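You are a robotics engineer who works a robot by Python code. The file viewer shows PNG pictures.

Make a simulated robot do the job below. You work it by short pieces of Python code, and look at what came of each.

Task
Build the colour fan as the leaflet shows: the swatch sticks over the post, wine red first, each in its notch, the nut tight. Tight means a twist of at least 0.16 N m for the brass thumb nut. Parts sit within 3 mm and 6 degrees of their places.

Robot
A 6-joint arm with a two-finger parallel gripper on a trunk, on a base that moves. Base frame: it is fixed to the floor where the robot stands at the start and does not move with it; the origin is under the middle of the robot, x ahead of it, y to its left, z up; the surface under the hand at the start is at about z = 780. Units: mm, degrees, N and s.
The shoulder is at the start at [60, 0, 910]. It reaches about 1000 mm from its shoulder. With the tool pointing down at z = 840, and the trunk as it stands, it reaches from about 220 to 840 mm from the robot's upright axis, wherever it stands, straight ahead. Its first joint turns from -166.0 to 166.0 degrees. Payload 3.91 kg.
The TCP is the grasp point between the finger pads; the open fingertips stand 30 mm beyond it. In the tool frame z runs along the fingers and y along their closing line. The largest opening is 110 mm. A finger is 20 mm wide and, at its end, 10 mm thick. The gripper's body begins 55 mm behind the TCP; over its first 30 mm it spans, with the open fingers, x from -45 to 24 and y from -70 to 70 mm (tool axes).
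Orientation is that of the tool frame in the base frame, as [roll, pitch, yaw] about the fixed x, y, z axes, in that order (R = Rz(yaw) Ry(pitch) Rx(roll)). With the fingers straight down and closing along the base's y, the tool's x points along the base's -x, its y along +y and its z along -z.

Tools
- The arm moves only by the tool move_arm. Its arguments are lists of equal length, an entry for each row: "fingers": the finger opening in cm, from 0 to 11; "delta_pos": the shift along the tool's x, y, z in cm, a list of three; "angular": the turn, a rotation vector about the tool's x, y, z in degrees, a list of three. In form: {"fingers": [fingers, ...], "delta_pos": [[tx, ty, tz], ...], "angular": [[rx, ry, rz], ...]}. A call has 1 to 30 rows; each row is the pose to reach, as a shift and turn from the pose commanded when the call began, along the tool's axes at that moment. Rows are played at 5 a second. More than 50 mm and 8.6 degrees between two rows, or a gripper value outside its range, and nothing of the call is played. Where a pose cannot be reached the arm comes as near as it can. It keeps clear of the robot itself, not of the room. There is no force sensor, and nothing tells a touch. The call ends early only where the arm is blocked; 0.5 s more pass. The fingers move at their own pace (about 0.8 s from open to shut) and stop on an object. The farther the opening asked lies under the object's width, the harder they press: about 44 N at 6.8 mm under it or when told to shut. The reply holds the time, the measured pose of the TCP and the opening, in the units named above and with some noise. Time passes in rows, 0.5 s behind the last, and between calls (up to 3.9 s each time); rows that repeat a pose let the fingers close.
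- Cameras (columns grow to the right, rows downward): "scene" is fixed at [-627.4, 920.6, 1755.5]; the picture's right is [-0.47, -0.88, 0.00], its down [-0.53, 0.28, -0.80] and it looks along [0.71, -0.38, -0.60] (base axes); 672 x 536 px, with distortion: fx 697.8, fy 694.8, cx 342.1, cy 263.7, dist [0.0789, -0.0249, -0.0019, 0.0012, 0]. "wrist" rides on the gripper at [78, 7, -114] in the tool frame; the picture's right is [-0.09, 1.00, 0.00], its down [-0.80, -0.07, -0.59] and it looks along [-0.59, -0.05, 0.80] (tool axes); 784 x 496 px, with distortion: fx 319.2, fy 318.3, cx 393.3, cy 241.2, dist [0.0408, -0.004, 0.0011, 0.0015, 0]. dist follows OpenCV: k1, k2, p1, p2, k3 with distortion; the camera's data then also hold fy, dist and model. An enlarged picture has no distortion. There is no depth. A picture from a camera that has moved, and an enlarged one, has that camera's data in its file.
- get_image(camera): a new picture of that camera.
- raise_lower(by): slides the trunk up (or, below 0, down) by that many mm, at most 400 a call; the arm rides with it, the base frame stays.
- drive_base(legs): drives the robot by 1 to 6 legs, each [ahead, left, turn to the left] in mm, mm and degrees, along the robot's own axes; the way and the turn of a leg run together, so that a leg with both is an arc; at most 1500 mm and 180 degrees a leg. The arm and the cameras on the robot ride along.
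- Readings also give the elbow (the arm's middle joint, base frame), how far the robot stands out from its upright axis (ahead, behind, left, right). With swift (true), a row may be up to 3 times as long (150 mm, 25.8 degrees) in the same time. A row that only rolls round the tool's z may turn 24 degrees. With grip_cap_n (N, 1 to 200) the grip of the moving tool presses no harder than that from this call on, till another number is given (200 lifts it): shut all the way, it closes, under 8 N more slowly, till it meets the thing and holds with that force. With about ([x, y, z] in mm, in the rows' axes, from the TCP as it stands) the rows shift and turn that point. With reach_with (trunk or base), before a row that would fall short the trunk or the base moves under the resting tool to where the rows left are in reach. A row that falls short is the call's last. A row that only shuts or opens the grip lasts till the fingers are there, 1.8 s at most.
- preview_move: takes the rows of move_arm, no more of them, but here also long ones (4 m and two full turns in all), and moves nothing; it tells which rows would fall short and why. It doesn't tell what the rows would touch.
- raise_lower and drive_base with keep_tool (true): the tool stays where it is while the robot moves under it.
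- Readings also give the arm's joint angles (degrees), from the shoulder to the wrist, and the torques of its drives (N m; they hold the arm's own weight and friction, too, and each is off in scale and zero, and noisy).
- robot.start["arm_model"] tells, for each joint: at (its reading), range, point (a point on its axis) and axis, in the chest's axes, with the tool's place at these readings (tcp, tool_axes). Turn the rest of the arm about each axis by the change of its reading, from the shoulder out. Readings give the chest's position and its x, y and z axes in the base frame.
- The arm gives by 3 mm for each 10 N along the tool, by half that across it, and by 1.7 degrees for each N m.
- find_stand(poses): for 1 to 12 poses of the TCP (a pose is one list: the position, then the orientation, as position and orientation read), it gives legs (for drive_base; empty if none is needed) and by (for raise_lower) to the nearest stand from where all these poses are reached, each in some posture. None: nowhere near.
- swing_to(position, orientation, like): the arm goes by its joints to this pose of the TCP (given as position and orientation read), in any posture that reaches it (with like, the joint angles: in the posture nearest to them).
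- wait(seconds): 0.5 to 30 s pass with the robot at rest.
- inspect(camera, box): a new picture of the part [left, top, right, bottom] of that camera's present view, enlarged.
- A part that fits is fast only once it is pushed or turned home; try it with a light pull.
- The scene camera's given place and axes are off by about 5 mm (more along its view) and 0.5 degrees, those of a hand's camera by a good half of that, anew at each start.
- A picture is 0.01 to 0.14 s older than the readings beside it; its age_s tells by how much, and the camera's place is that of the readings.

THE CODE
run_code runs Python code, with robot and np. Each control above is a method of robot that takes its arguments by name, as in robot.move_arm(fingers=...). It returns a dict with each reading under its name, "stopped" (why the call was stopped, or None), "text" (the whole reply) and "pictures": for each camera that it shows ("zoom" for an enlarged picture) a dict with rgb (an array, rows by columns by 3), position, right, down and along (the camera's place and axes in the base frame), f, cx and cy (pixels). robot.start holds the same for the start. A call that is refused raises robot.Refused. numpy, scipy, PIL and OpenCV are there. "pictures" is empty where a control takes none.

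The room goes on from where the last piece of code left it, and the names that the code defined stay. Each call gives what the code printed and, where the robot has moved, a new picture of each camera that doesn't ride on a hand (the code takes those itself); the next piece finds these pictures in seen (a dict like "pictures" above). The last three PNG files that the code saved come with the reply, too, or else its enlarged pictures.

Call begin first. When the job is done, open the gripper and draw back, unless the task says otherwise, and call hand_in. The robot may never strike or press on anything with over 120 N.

Request:
begin()

```text
The code runs in /workdir/runs/start0.
clock: 0.0
position: [473.1, 368.5, 998.1]
orientation: [-179.9, 0.0, 180.0]
gripper_width: 109.7
joint angles: [-48.5, 33.5, 0.0, 63.3, 0.0, 83.1, 48.5]
joint torques: [-0.08, -19.87, 0.57, -8.57, -0.95, 0.16, -0.06]
elbow: [189.2, 146.8, 1293.7]
trunk travel left (down, up): [-325.0, 215.0]
robot x, y, heading: [-0.2, -3.3, -0.2]
stands out: [523.0, 280.0, 461.0, 280.0]
chest position: [0.2, 1.8, 910.0]
chest axes: [[1.0, 0.0, -0.0007], [0.0, 1.0, -0.0013], [0.0007, 0.0013, 1.0]]
at 0 s; pictures: scene
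```

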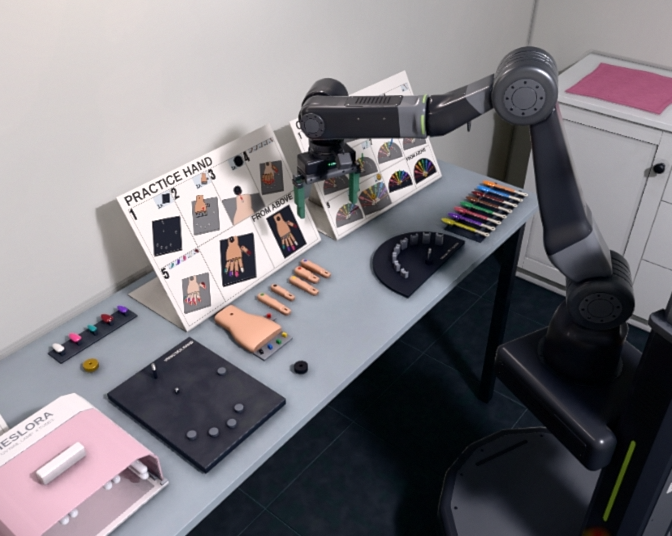

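```python
import pprint
from PIL import Image
s=robot.start
for k,v in s.items():
    if k not in('pictures',): print(k, v)
r=robot.get_image(camera='wrist')
print(r['text'])
p=r['pictures']['wrist']; print({k:v for k,v in p.items() if k!='rgb'})
Image.fromarray(p['rgb']).save('w.png')
r=robot.inspect(camera='scene',box=[350,160,540,310])
Image.fromarray(r['pictures']['zoom']['rgb']).save('z1.png')
r=robot.inspect(camera='scene',box=[280,60,460,240])
Image.fromarray(r['pictures']['zoom']['rgb']).save('z2.png')
print(r['text'])
```

```text
stopped None
text clock: 0.0
position: [473.1, 368.5, 998.1]
orientation: [-179.9, 0.0, 180.0]
gripper_width: 109.7
joint angles: [-48.5, 33.5, 0.0, 63.3, 0.0, 83.1, 48.5]
joint torques: [-0.08, -19.87, 0.57, -8.57, -0.95, 0.16, -0.06]
elbow: [189.2, 146.8, 1293.7]
trunk travel left (down, up): [-325.0, 215.0]
robot x, y, heading: [-0.2, -3.3, -0.2]
stands out: [523.0, 280.0, 461.0, 280.0]
chest position: [0.2, 1.8, 910.0]
chest axes: [[1.0, 0.0, -0.0007], [0.0, 1.0, -0.0013], [0.0007, 0.0013, 1.0]]
clock 0.0
position [473.1, 368.5, 998.1]
orientation [-179.9, 0.0, 180.0]
gripper_width 109.7
joint angles [-48.5, 33.5, 0.0, 63.3, 0.0, 83.1, 48.5]
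joint torques [-0.08, -19.87, 0.57, -8.57, -0.95, 0.16, -0.06]
elbow [189.2, 146.8, 1293.7]
trunk travel left (down, up) [-325.0, 215.0]
robot x, y, heading [-0.2, -3.3, -0.2]
stands out [523.0, 280.0, 461.0, 280.0]
chest position [0.2, 1.8, 910.0]
chest axes [[1.0, 0.0, -0.0007], [0.0, 1.0, -0.0013], [0.0007, 0.0013, 1.0]]
arm_model {'at': [-48.5, 33.54, 0.0, 63.35, 0.01, 83.1, 48.5], 'range': [[-164.0, 164.0], [-84.0, 118.0], [0.0, 0.0], [2.0, 152.0], [-164.0, 164.0], [-115.0, 115.0], [-172.0, 172.0]], 'point': [[59.5, -0.9, -179.8], [59.3, -1.2, 0.2], [106.5, 52.1, 107.8], [188.9, 145.1, 386.5], [260.7, 226.3, 323.2], [470.5, 365.3, 294.1], [470.6, 365.4, 224.1]], 'axis': [[0.0007, 0.0013, -1.0], [-0.749, 0.6626, 0.0003], [0.0, 0.0, 0.0], [-0.749, 0.6626, 0.0003], [0.6579, 0.7437, -0.1185], [-0.749, 0.6626, 0.0004], [0.0008, 0.0015, -1.0]], 'slides': [False, False, False, False, False, False, False], 'tcp': [470.7, 365.6, 89.1], 'tool_axes': [[-1.0, 0.0, -0.0008], [0.0, 1.0, 0.0015], [0.0008, 0.0015, -1.0]]}
taken
{'position': array([ 394.5,  375.1, 1110.6]), 'right': array([ 0.0885,  0.9961, -0.0015]), 'down': array([ 0.8015, -0.0704,  0.5938]), 'along': array([ 0.5914, -0.0538, -0.8046]), 'f': 319.2, 'cx': 393.3, 'cy': 241.2, 'fy': 318.3, 'dist': array([ 0.0408, -0.004 ,  0.0011,  0.0015,  0.    ]), 'model': 'radial', 'age_s': 0.029}
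3.00 times; it has an f, cx and cy of its own
at 0 s; pictures: w.png, z1.png, z2.png
```

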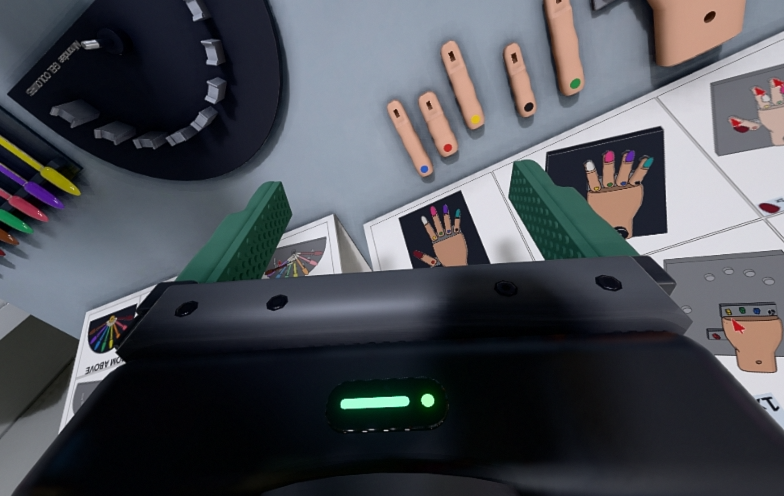

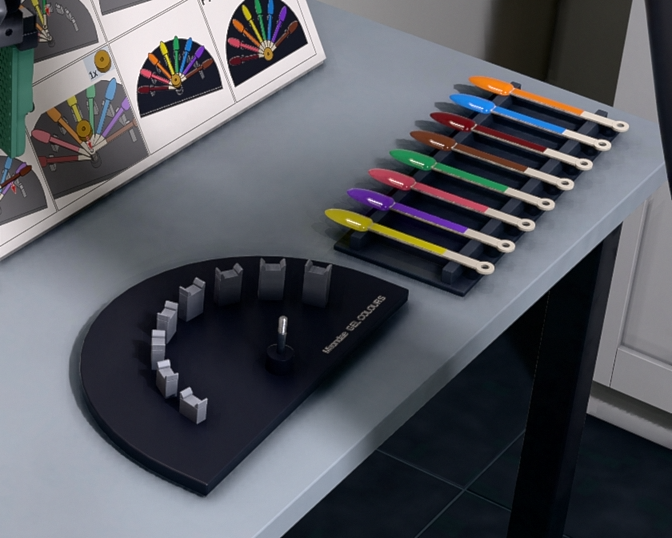

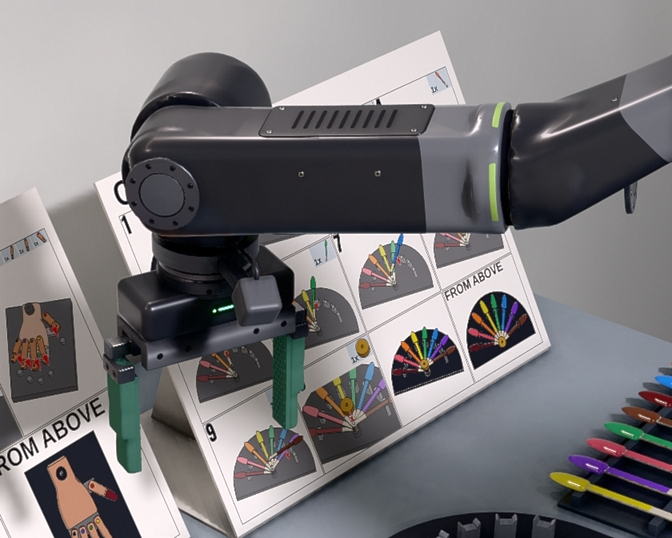

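```python
import cv2
from scipy.spatial.transform import Rotation as Rot
np.set_printoptions(precision=1,suppress=True,linewidth=160)
def ray(p,u,v):
    K=np.array([[p['f'],0,p['cx']],[0,p.get('fy',p['f']),p['cy']],[0,0,1.]])
    d=p.get('dist',None)
    if d is None: d=np.zeros(5)
    xy=cv2.undistortPoints(np.array([[[u,v]]],float),K,np.array(d,float))[0,0]
    w=xy[0]*np.array(p['right'])+xy[1]*np.array(p['down'])+np.array(p['along'])
    return np.array(p['position'],float),w/np.linalg.norm(w)
def onz(p,u,v,z):
    o,w=ray(p,u,v); return o+w*(z-o[2])/w[2]
def proj(p,X):
    X=np.atleast_2d(np.array(X,float))-p['position']
    M=np.array([p['right'],p['down'],p['along']])
    c=X@np.linalg.inv(M)
    K=np.array([[p['f'],0,p['cx']],[0,p.get('fy',p['f']),p['cy']],[0,0,1.]])
    d=p.get('dist',None)
    if d is None: d=np.zeros(5)
    return cv2.projectPoints(c,np.zeros(3),np.zeros(3),K,np.array(d,float))[0][:,0]
def tri(obs):
    A=np.zeros((3,3));b=np.zeros(3);rs=[]
    for p,u,v in obs:
        o,w=ray(p,u,v);P=np.eye(3)-np.outer(w,w);A+=P;b+=P@o;rs.append((o,P))
    X=np.linalg.solve(A,b)
    return X,[round(float(np.linalg.norm(P@(X-o))),2) for o,P in rs]
S0=robot.start['pictures']['scene']
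W0=p
for n,(u,v) in dict(post=(429,262),cornerL=(408,298),cornerR=(465,243),yeye=(486,236),ytip=(443,220),oeye=(525,195),otip=(482,183),nut=(90,366),blk=(300,368),edge1=(215,505),edge2=(537,207),leafBL=(338,239),leafBR=(442,176),lf2BR=(321,241),lf2BL=(187,331)).items():
    print(n,onz(S0,u,v,785))
r=robot.inspect(camera='scene',box=[30,290,180,400])
Image.fromarray(r['pictures']['zoom']['rgb']).save('z1.png')
r=robot.inspect(camera='scene',box=[220,290,370,400])
Image.fromarray(r['pictures']['zoom']['rgb']).save('z2.png')
```

```text
post [437.3 126.9 785. ]
cornerL [347.6 241.2 785. ]
cornerR [461.6   7.  785. ]
yeye [462.1 -55.9 785. ]
ytip [571.5  -4.5 785. ]
oeye [ 570.3 -265.8  785. ]
otip [ 676.1 -204.6  785. ]
nut [460.1 895.3 785. ]
blk [263.9 540.8 785. ]
edge1 [ 53.4 787.2 785. ]
edge2 [ 508.2 -253.6  785. ]
leafBL [621.1 270.6 785. ]
leafBR [ 760.3 -130.6  785. ]
lf2BR [632.9 311.2 785. ]
lf2BL [469.7 700.4 785. ]
at 0 s; pictures: z1.png, z2.png
```

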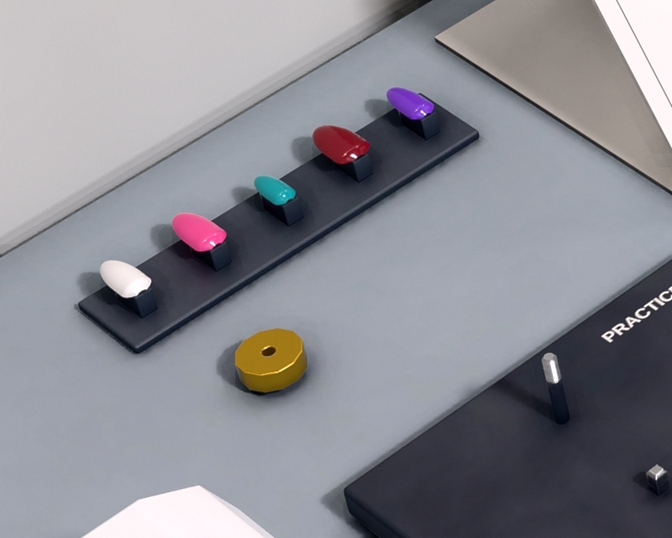

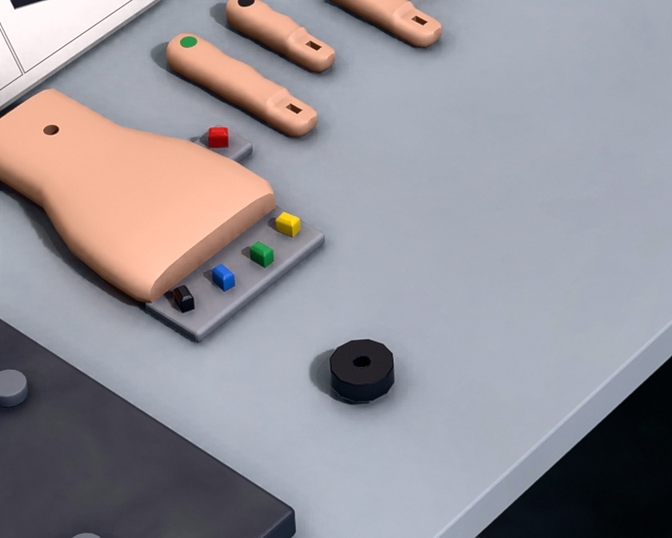

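```python
def Rof(o): return Rot.from_euler('xyz',o,degrees=True).as_matrix()
def Rdown(yaw,tilt=0):
    # yaw: heading of the tool's -x ; tilt>0: fingers lean forward (towards heading)
    return Rot.from_euler('z',yaw,degrees=True).as_matrix()@Rot.from_euler('y',-tilt,degrees=True).as_matrix()@np.diag([-1.,1,-1])
class St: pass
st=St(); st.p=np.array(s['position'],float); st.R=Rof(s['orientation']); st.g=11.0; st.last=s
def brief(r):
    print('t',r['clock'],'p',r['position'],'o',r['orientation'],'w',r['gripper_width'],'stop',r['stopped'],'| cmd',st.p)
def sync(r):
    st.p=np.array(r['position'],float); st.R=Rof(r['orientation']); st.last=r
def play(poses,quiet=False,**kw):
    # poses: list of (p,R,g)
    for i in range(0,len(poses),30):
        ch=poses[i:i+30]
        F=[float(g) for p,R,g in ch]
        D=[(st.R.T@(p-st.p)/10).tolist() for p,R,g in ch]
        A=[Rot.from_matrix(st.R.T@R).as_rotvec(degrees=True).tolist() for p,R,g in ch]
        r=robot.move_arm(fingers=F,delta_pos=D,angular=A,**kw)
        st.last=r
        st.p,st.R,st.g=np.array(ch[-1][0],float),ch[-1][1],ch[-1][2]
        if r['stopped']:
            print('STOPPED',r['text']); sync(r); return r
    if not quiet: brief(r)
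    return r
def path(p0,R0,p1,R1,g,step=30,ang=7):
    rv=Rot.from_matrix(R0.T@R1).as_rotvec()
    n=int(max(1,np.ceil(np.linalg.norm(p1-p0)/step),np.ceil(np.degrees(np.linalg.norm(rv))/ang)))
    return [(p0+(p1-p0)*k/n,R0@Rot.from_rotvec(rv*k/n).as_matrix(),g) for k in range(1,n+1)]
def go(p=None,R=None,g=None,step=30,ang=7,hold=1,quiet=False,**kw):
    p=st.p if p is None else np.array(p,float); R=st.R if R is None else R; g=st.g if g is None else g
    P=path(st.p,st.R,p,R,g,step,ang); P+= [P[-1]]*hold
    return play(P,quiet=quiet,**kw)
def shot(name=None,cam='wrist',box=None,flip=False):
    if box is None: p=robot.get_image(camera=cam)['pictures'][cam]
    else: p=robot.inspect(camera=cam,box=[int(b) for b in box])['pictures']['zoom']
    if name:
        im=Image.fromarray(p['rgb'])
        if flip: im=im.rotate(180)
        im.save(name)
    return p
r=go([450,-100,1000],Rdown(23.6))
print(r['text'])
W1=shot('w.png')
shot('z1.png','scene',[280,60,450,245])
```

```text
t 4.2 p [448.4, -101.7, 1000.4] o [179.6, 0.0, -156.3] w 109.7 stop None | cmd [ 450. -100. 1000.]
clock: 4.2
position: [448.4, -101.7, 1000.4]
orientation: [179.6, 0.0, -156.3]
gripper_width: 109.7
joint angles: [5.3, 14.3, 0.0, 89.5, 0.3, 76.3, -29.1]
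joint torques: [-0.22, -12.36, 0.06, -8.17, -1.16, 0.17, -0.08]
elbow: [117.9, -4.6, 1337.4]
joints allow a turn about the tool's z of: [200.0, -140.0]
trunk travel left (down, up): [-325.0, 215.0]
robot x, y, heading: [-0.2, -3.3, -0.2]
stands out: [496.0, 280.0, 280.0, 280.0]
chest position: [0.6, -0.1, 910.7]
chest axes: [[1.0, 0.0, -0.0005], [0.0, 1.0, 0.0002], [0.0005, -0.0002, 1.0]]
at 4 s; pictures: scene, w.png, z1.png
```

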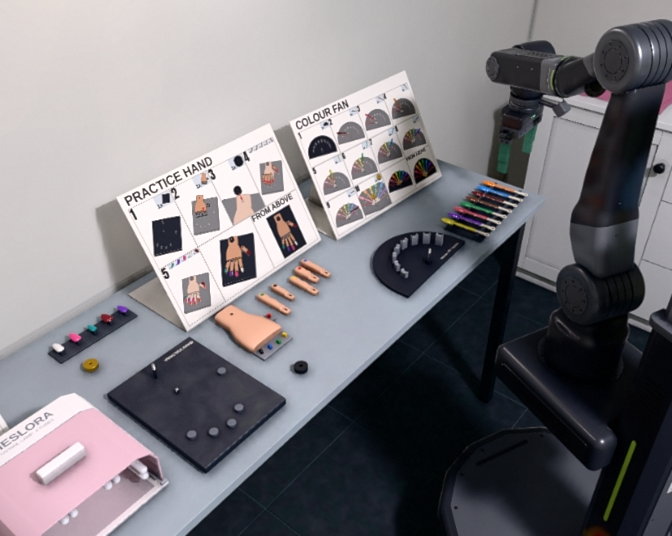

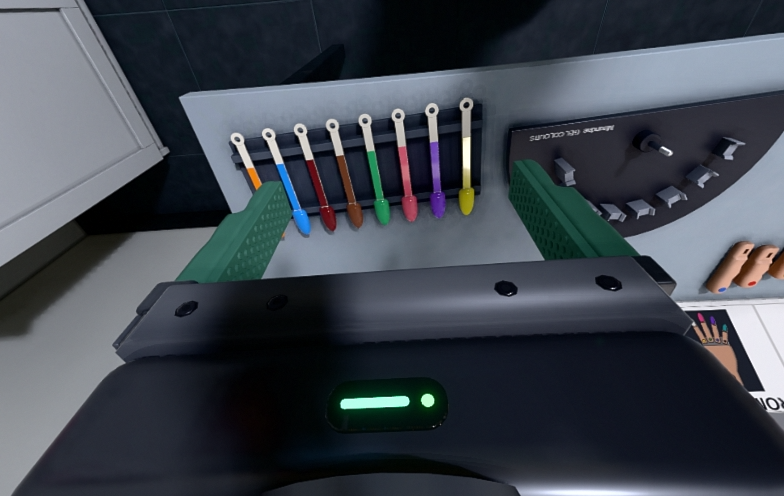

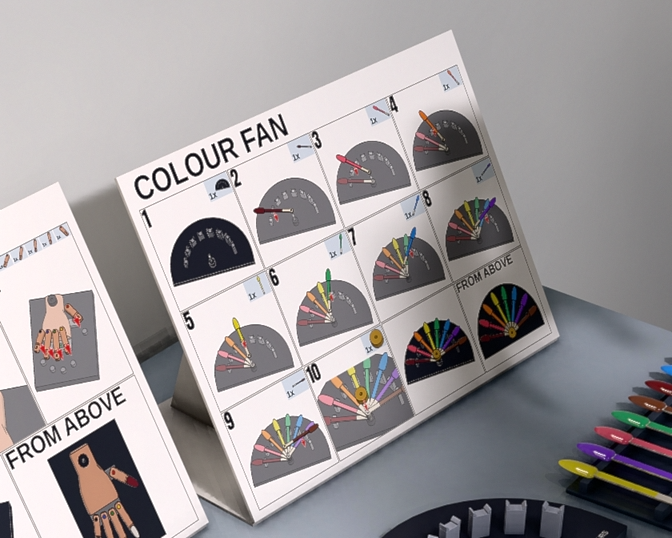

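```python
shot('z1.png','scene',[305,95,375,165])
shot('z2.png','scene',[355,130,440,215])
r=go([480,40,1040],Rdown(20,35))
W2=shot('w.png',flip=True)
```

```text
t 6.5 p [479.0, 39.9, 1038.9] o [-180.0, 35.0, -159.8] w 109.7 stop None | cmd [ 480.   40. 1040.]
at 7 s; pictures: scene, z1.png, z2.png, w.png
```

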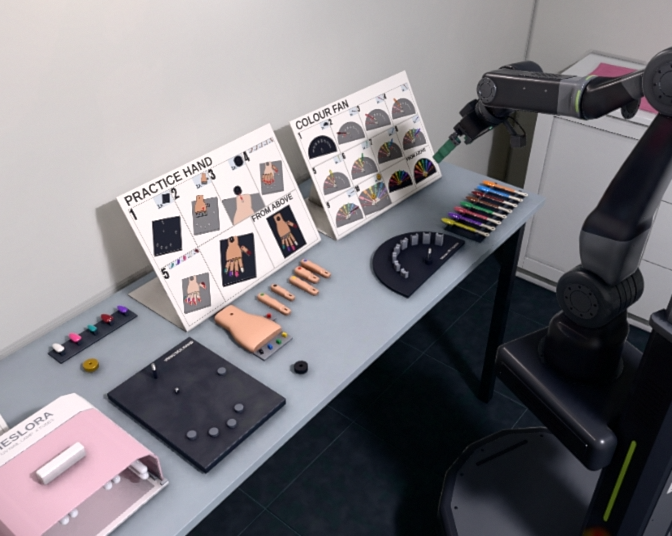

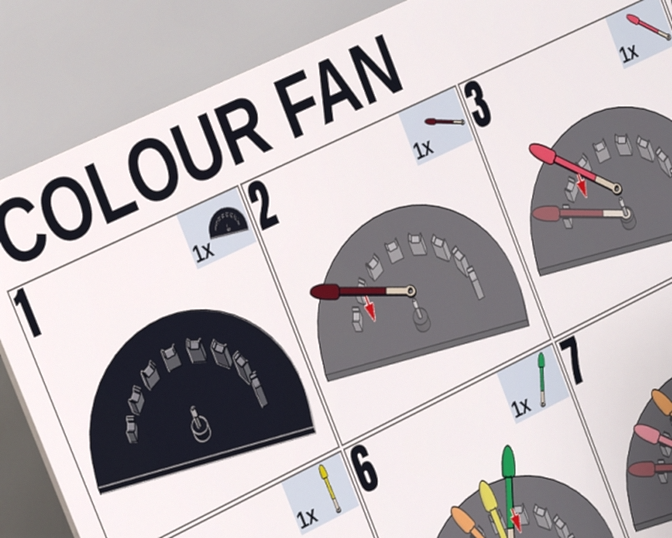

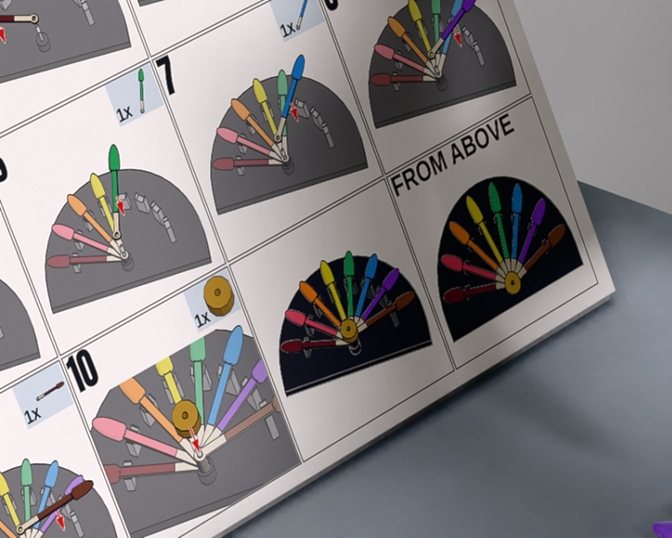

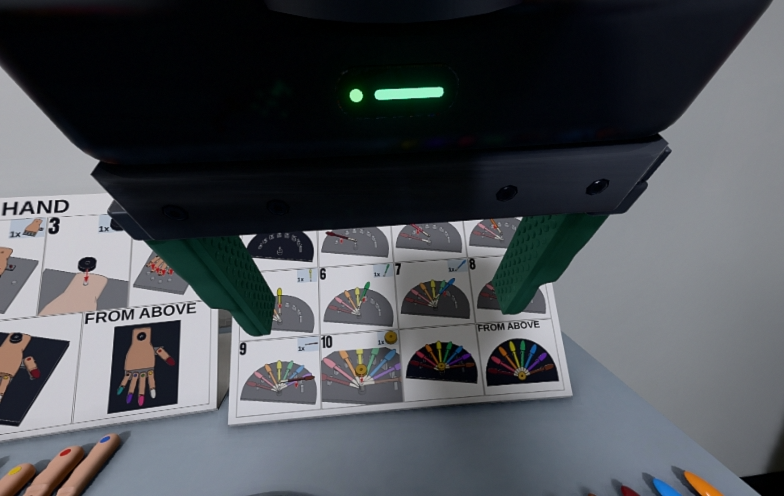

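```python
def fb(b): # box in flipped picture -> box in the raw one
    return [784-b[2],496-b[3],784-b[0],496-b[1]]
shot('z1.png','wrist',fb([400,310,580,410]),flip=True)
shot('z2.png','wrist',fb([230,320,410,425]),flip=True)
shot('z3.png','wrist',fb([240,205,540,340]),flip=True)
```

```text
at 7 s; pictures: z1.png, z2.png, z3.png
```

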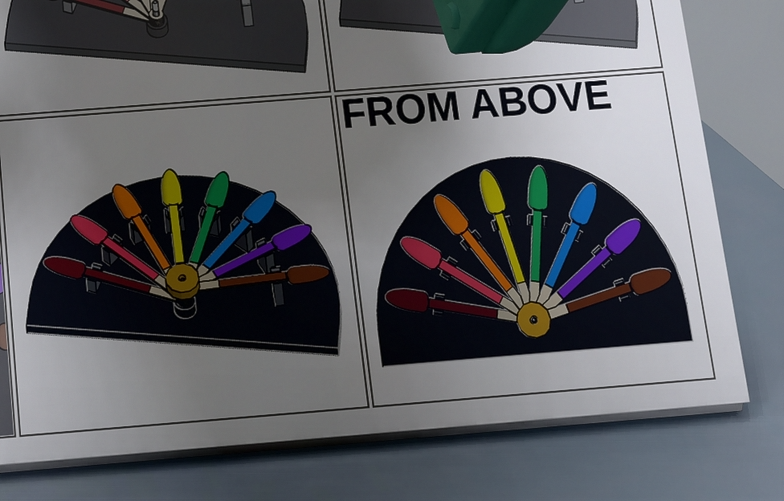

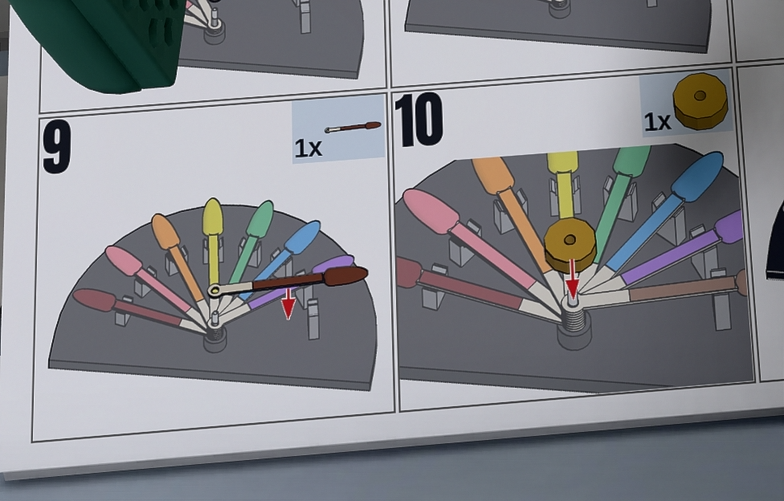

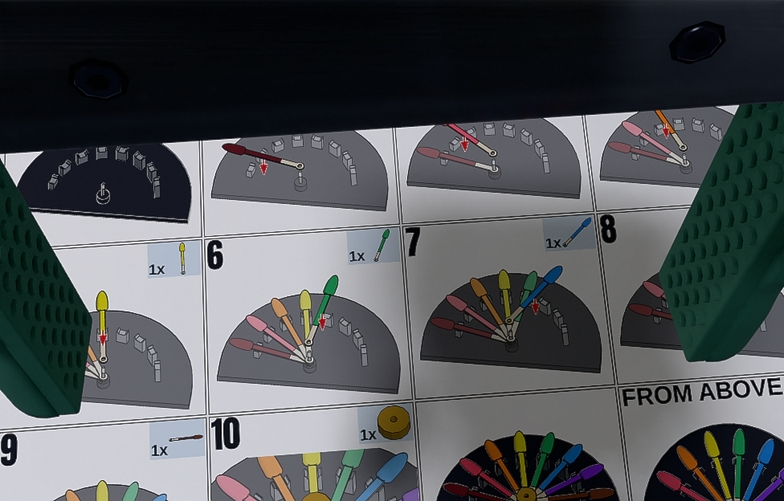

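```python
r=go([440,100,930],Rdown(23.6,0),hold=3)
for i in range(5):
    r=robot.wait(seconds=0.5); p=shot()
    print(r['position'],r['orientation'],r['gripper_width'],r['joint angles'],r['chest position'],p['position'],np.round(p['along'],4).tolist())
print(r.keys())
W3=shot('w.png',flip=True)
```

```text
t 8.4 p [439.3, 99.1, 929.5] o [-179.9, 0.1, -156.2] w 109.7 stop None | cmd [440. 100. 930.]
[439.4, 99.1, 929.7] [-179.9, 0.1, -156.2] 109.7 [-24.3, 17.6, 0.0, 98.1, -0.1, 64.1, 0.5] [0.6, 0.4, 910.7] [ 364.5   74.3 1040.6] [0.565, 0.1914, -0.8026]
[439.4, 99.1, 929.7] [-179.9, 0.1, -156.2] 109.7 [-24.3, 17.6, 0.0, 98.1, -0.1, 64.1, 0.5] [0.6, 0.4, 910.7] [ 364.5   74.3 1040.6] [0.565, 0.1915, -0.8025]
[439.4, 99.1, 929.6] [-179.9, 0.1, -156.2] 109.7 [-24.3, 17.6, 0.0, 98.1, -0.1, 64.1, 0.5] [0.6, 0.4, 910.7] [ 364.5   74.3 1040.6] [0.565, 0.1915, -0.8026]
[439.4, 99.1, 929.6] [-179.9, 0.1, -156.2] 109.7 [-24.3, 17.6, 0.0, 98.1, -0.1, 64.1, 0.5] [0.6, 0.4, 910.7] [ 364.5   74.3 1040.6] [0.5649, 0.1915, -0.8026]
[439.4, 99.1, 929.6] [-179.9, 0.1, -156.2] 109.7 [-24.3, 17.6, 0.0, 98.1, -0.1, 64.1, 0.5] [0.6, 0.4, 910.7] [ 364.5   74.3 1040.6] [0.565, 0.1915, -0.8026]
dict_keys(['stopped', 'text', 'clock', 'position', 'orientation', 'gripper_width', 'joint angles', 'joint torques', 'elbow', 'trunk travel left (down, up)', 'robot x, y, heading', 'stands out', 'chest position', 'chest axes', 'pictures'])
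at 11 s; pictures: scene, w.png
```

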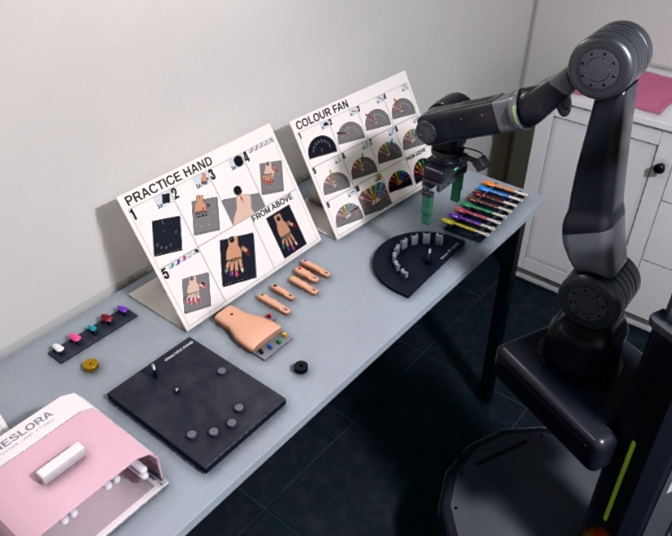

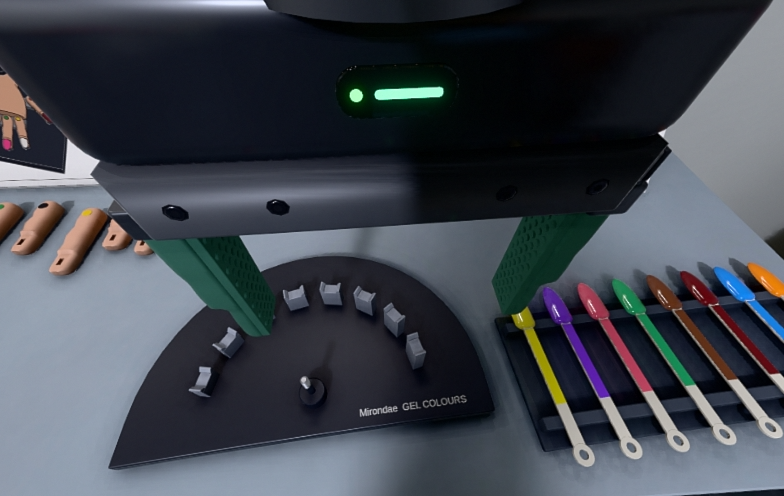

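```python
Za=shot('z1.png','wrist',fb([180,270,440,435]),flip=True)
Zb=shot('z2.png','wrist',fb([500,270,784,475]),flip=True)
Zc=shot('z3.png','scene',[385,225,455,285])
print({k:v for k,v in Za.items() if k!='rgb'},Za['rgb'].shape)
```

```text
{'position': array([ 364.5,   74.3, 1040.6]), 'right': array([-0.3,  0.9,  0. ]), 'down': array([0.8, 0.3, 0.6]), 'along': array([ 0.6,  0.2, -0.8]), 'f': 977.4, 'cx': 150.9, 'cy': 547.3, 'age_s': 0.047} (501, 784, 3)
at 11 s; pictures: z1.png, z2.png, z3.png
```

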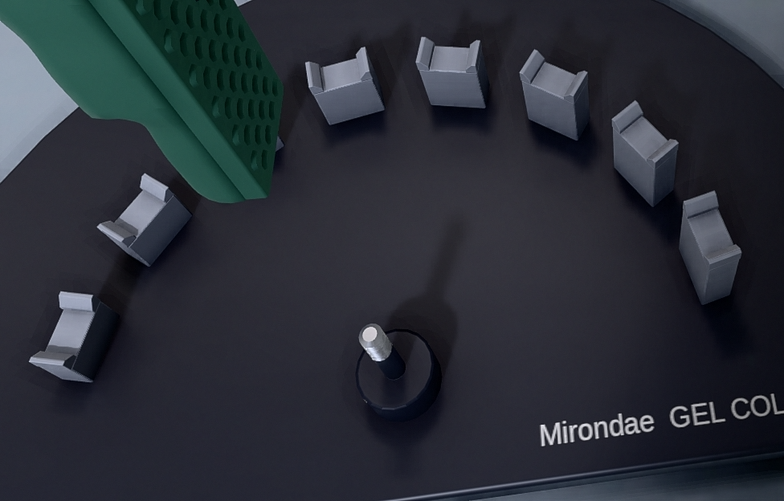

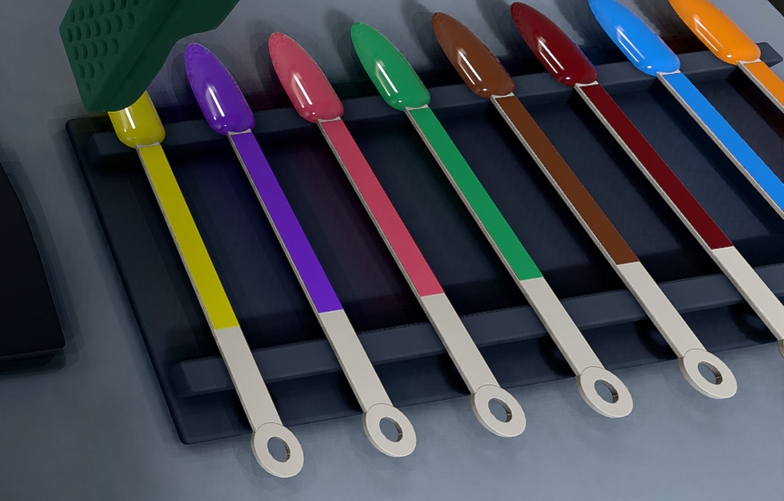

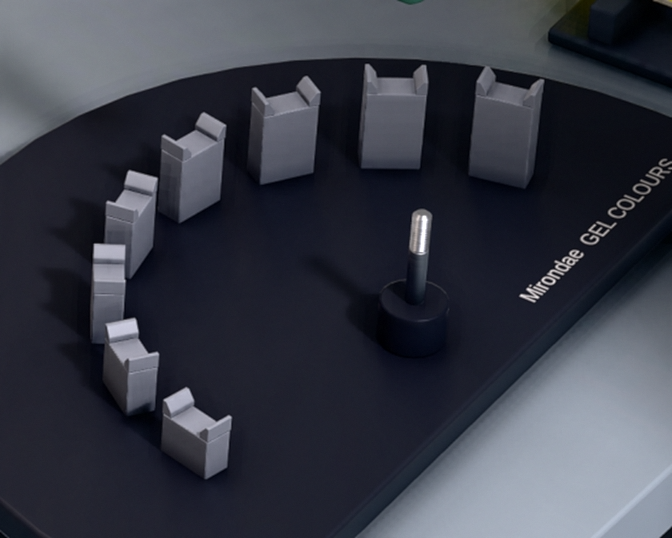

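```python
import pickle
def zoomat(X,half=66,W=None,name=None,flip=True):
    if W is None: W=shot()
    u,v=proj(W,X)[0]
    hw=half;hh=half*496/784
    if not(0<u<784 and 0<v<496): return None
    l=int(np.clip(u-hw,0,784-2*hw));t=int(np.clip(v-hh,0,496-2*hh))
    return shot(name,'wrist',[l,t,l+2*hw,t+int(2*hh)],flip=flip)
def toolpose(W):
    # tool pose from the camera data (more digits than the readings)
    return st.last
def ortho(p,c,z,yaw,size=(60,60),res=10):
    # top view centred on c, picture up = heading yaw
    w,h=int(size[0]*res),int(size[1]*res)
    a=np.radians(yaw); up=np.array([np.cos(a),np.sin(a),0]); rt=np.array([np.sin(a),-np.cos(a),0])
    uu,vv=np.meshgrid((np.arange(w)-w/2)/res,(np.arange(h)-h/2)/res)
    X=np.array([c[0],c[1],z])+uu[...,None]*rt-vv[...,None]*up
    Y=(X-p['position'])@np.linalg.inv(np.array([p['right'],p['down'],p['along']]))
    x=Y[...,0]/Y[...,2];y=Y[...,1]/Y[...,2]
    d=p.get('dist')
    if d is not None:
        r2=x*x+y*y;k=1+d[0]*r2+d[1]*r2*r2
        x,y=x*k+2*d[2]*x*y+d[3]*(r2+2*x*x),y*k+d[2]*(r2+2*y*y)+2*d[3]*x*y
    return cv2.remap(p['rgb'],(x*p['f']+p['cx']).astype('f4'),(y*p.get('fy',p['f'])+p['cy']).astype('f4'),cv2.INTER_LINEAR)
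# first estimates
def uf(p,u,v): h,w=p['rgb'].shape[:2]; return (p,w-1-u,h-1-v)
print('post tip',tri([uf(Za,371,334),(Zc,422,213)]))
print('M',tri([uf(Za,541,447),(Zc,532,303)]))
print('yeye',tri([uf(Zb,278,450),(W1,466.5,104)]))
print('brown eye',tri([uf(Zb,709,373),(W1,333,126)]))
print(Za['right'].tolist(),Za['position'].tolist())
```

```text
post tip (array([404.8, 144.4, 845.1]), [7.28, 7.28])
M (array([400.9, 110.3, 809.5]), [6.6, 6.6])
yeye (array([423.4, -36. , 796.4]), [1.03, 1.03])
brown eye (array([ 481.4, -149. ,  796.7]), [0.48, 0.48])
[-0.3209, 0.9471, 0.0] [364.5, 74.3, 1040.6]
at 11 s; pictures: none, as the robot has not moved
```

```python
def hd(a): a=np.radians(a); return np.array([np.cos(a),np.sin(a),0.])
Z=np.array([0,0,1.])
print(onz(*uf(Za,371,334),828),onz(*uf(Za,541,447),788))
post0=onz(*uf(Za,371,334),828)
text0=onz(*uf(W3,413,406),788)
ye0=np.array([423.4,-36,796.5]); be0=np.array([481.4,-149,796.5])
eyes0=[ye0+(be0-ye0)/4*k for k in range(8)]
views=[]
def collect(targets):
    W=shot(); v=dict(W=W,r=robot.wait(seconds=0.5),z={})
    W=shot(); v['W']=W
    for n,X in targets.items():
        u,vv=proj(W,X)[0]
        if 20<u<764 and 10<vv<240: v['z'][n]=zoomat(X,66,W)
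    views.append(v); return v
T={'post':post0,'text':text0}; T.update({f'e{k}':eyes0[k] for k in range(8)})
cen=np.array([425,50,0.])
for yaw,z,off,tilt in [(23.6,900,30,0),(-30,900,30,0),(-70,930,20,0),(65,900,30,0),(105,930,20,0),(23.6,980,-20,0),(23.6,900,-40,25)]:
    go(cen+hd(yaw)*off+Z*z,Rdown(yaw,tilt),hold=2)
    v=collect(T); print(list(v['z']))
ims=[cv2.resize(v['W']['rgb'][:260][::-1,::-1],(784,260)) for v in views]
Image.fromarray(np.vstack([np.hstack(ims[0:2]),np.hstack(ims[2:4]),np.hstack(ims[4:6]),np.hstack([ims[6],ims[6]*0])])).save('a.png')
```

```text
[402.  144.9 828. ] [399.  108.5 788. ]
t 12.4 p [450.6, 60.7, 900.0] o [-179.9, 0.1, -156.2] w 109.7 stop None | cmd [452.5  62.  900. ]
['post', 'text', 'e0', 'e1', 'e2', 'e3', 'e4']
t 15.0 p [449.6, 33.6, 898.5] o [-179.9, -0.3, 150.2] w 109.7 stop None | cmd [451.  35. 900.]
['text', 'e0', 'e1', 'e2']
t 17.2 p [431.1, 29.6, 928.9] o [-179.7, -0.3, 109.8] w 109.7 stop None | cmd [431.8  31.2 930. ]
['text', 'e0', 'e1']
t 22.2 p [435.6, 77.5, 898.1] o [180.0, -0.1, -114.9] w 109.7 stop None | cmd [437.7  77.2 900. ]
['post', 'text']
t 24.4 p [418.2, 68.2, 929.8] o [179.9, -0.1, -74.9] w 109.7 stop None | cmd [419.8  69.3 930. ]
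['post', 'text']
t 27.8 p [404.6, 40.6, 979.8] o [-180.0, 0.2, -156.5] w 109.7 stop None | cmd [406.7  42.  980. ]
['post', 'text', 'e0', 'e1', 'e2', 'e3', 'e4', 'e5', 'e6', 'e7']
t 29.6 p [387.3, 31.8, 898.8] o [-179.7, 24.9, -156.1] w 109.7 stop None | cmd [388.3  34.  900. ]
['post', 'text', 'e0', 'e1', 'e2', 'e3', 'e4', 'e5']
at 30 s; pictures: scene, a.png
```

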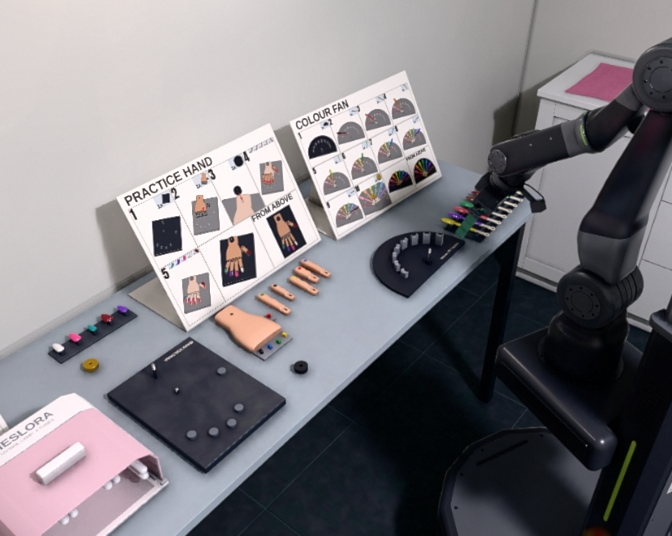

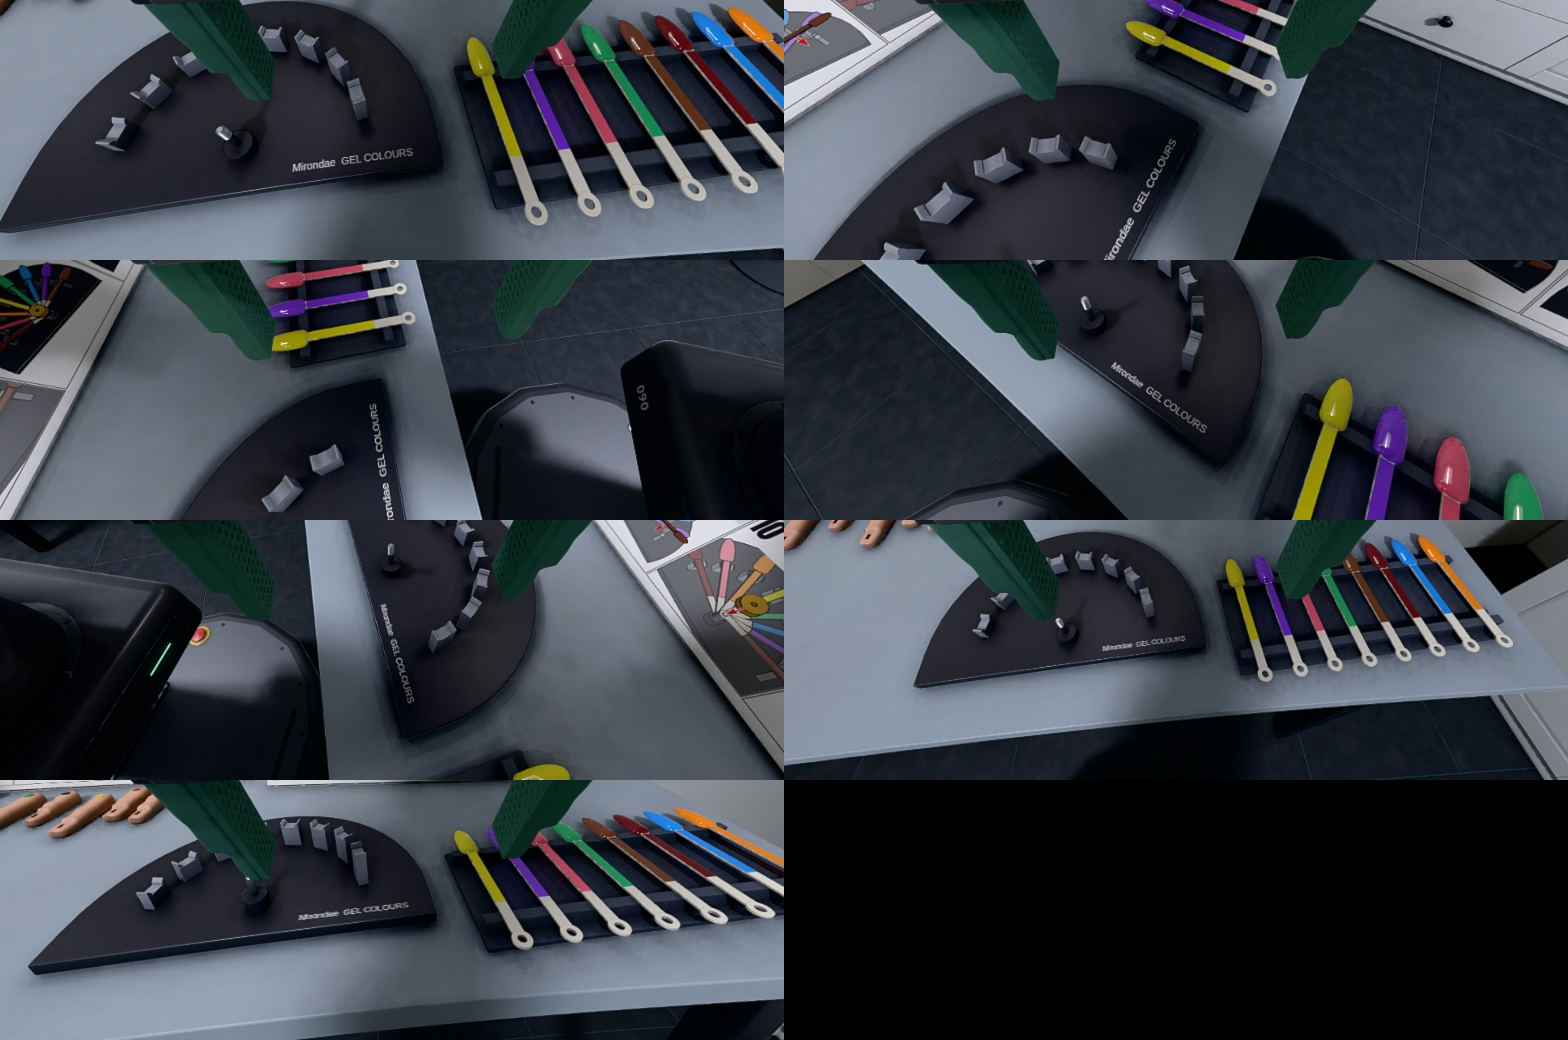

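```python
cen=np.array([470,-120,0.])
for yaw,z,off,tilt in [(23.6,890,40,0),(-25,910,30,0),(75,910,30,0)]:
    go(cen+hd(yaw)*off+Z*z,Rdown(yaw,tilt),hold=2)
    v=collect(T); print(list(v['z']))
cen=np.array([402,140,0.])
for yaw,z,off,tilt in [(95,890,50,0),(25,890,50,0),(-45,890,50,0)]:
    go(cen+hd(yaw)*off+Z*z,Rdown(yaw,tilt),hold=2)
    v=collect(T); print(list(v['z']))
rows=[]
for i,v in enumerate(views):
    row=[]
    for n in ['post','e0','e1','e2','e3','e4','e5','e6','e7']:
        if n in v['z']: row.append(ortho(v['z'][n],T[n],T[n][2],25,(30,24),5))
        else: row.append(np.zeros((120,150,3),'u1'))
    rows.append(np.hstack(row))
Image.fromarray(np.vstack(rows)).save('a.png')
rows=[ortho(v['z']['text'],text0,788,25,(100,16),10) for v in views if 'text' in v['z']]
Image.fromarray(np.vstack(rows)).save('b.png')
```

```text
t 32.5 p [505.3, -104.4, 889.1] o [179.9, -0.1, -156.4] w 109.7 stop None | cmd [ 506.7 -104.   890. ]
['text', 'e0', 'e1', 'e2', 'e3', 'e4', 'e5', 'e6', 'e7']
t 34.9 p [494.4, -132.6, 909.7] o [179.8, 0.0, 154.7] w 109.7 stop None | cmd [ 497.2 -132.7  910. ]
['e2', 'e3', 'e4', 'e5', 'e6', 'e7']
t 38.9 p [475.6, -91.6, 909.5] o [179.9, -0.1, -104.9] w 109.7 stop None | cmd [477.8 -91.  910. ]
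['e0', 'e1', 'e2', 'e3', 'e4', 'e5']
t 42.5 p [396.8, 188.2, 889.3] o [179.9, 0.2, -85.0] w 109.7 stop None | cmd [397.6 189.8 890. ]
['post']
t 45.7 p [446.1, 160.3, 890.0] o [180.0, -0.3, -155.1] w 109.7 stop None | cmd [447.3 161.1 890. ]
['post', 'text']
t 48.7 p [436.9, 104.9, 889.1] o [-180.0, 0.1, 134.8] w 109.7 stop None | cmd [437.4 104.6 890. ]
['post', 'text']
at 49 s; pictures: scene, a.png, b.png
```

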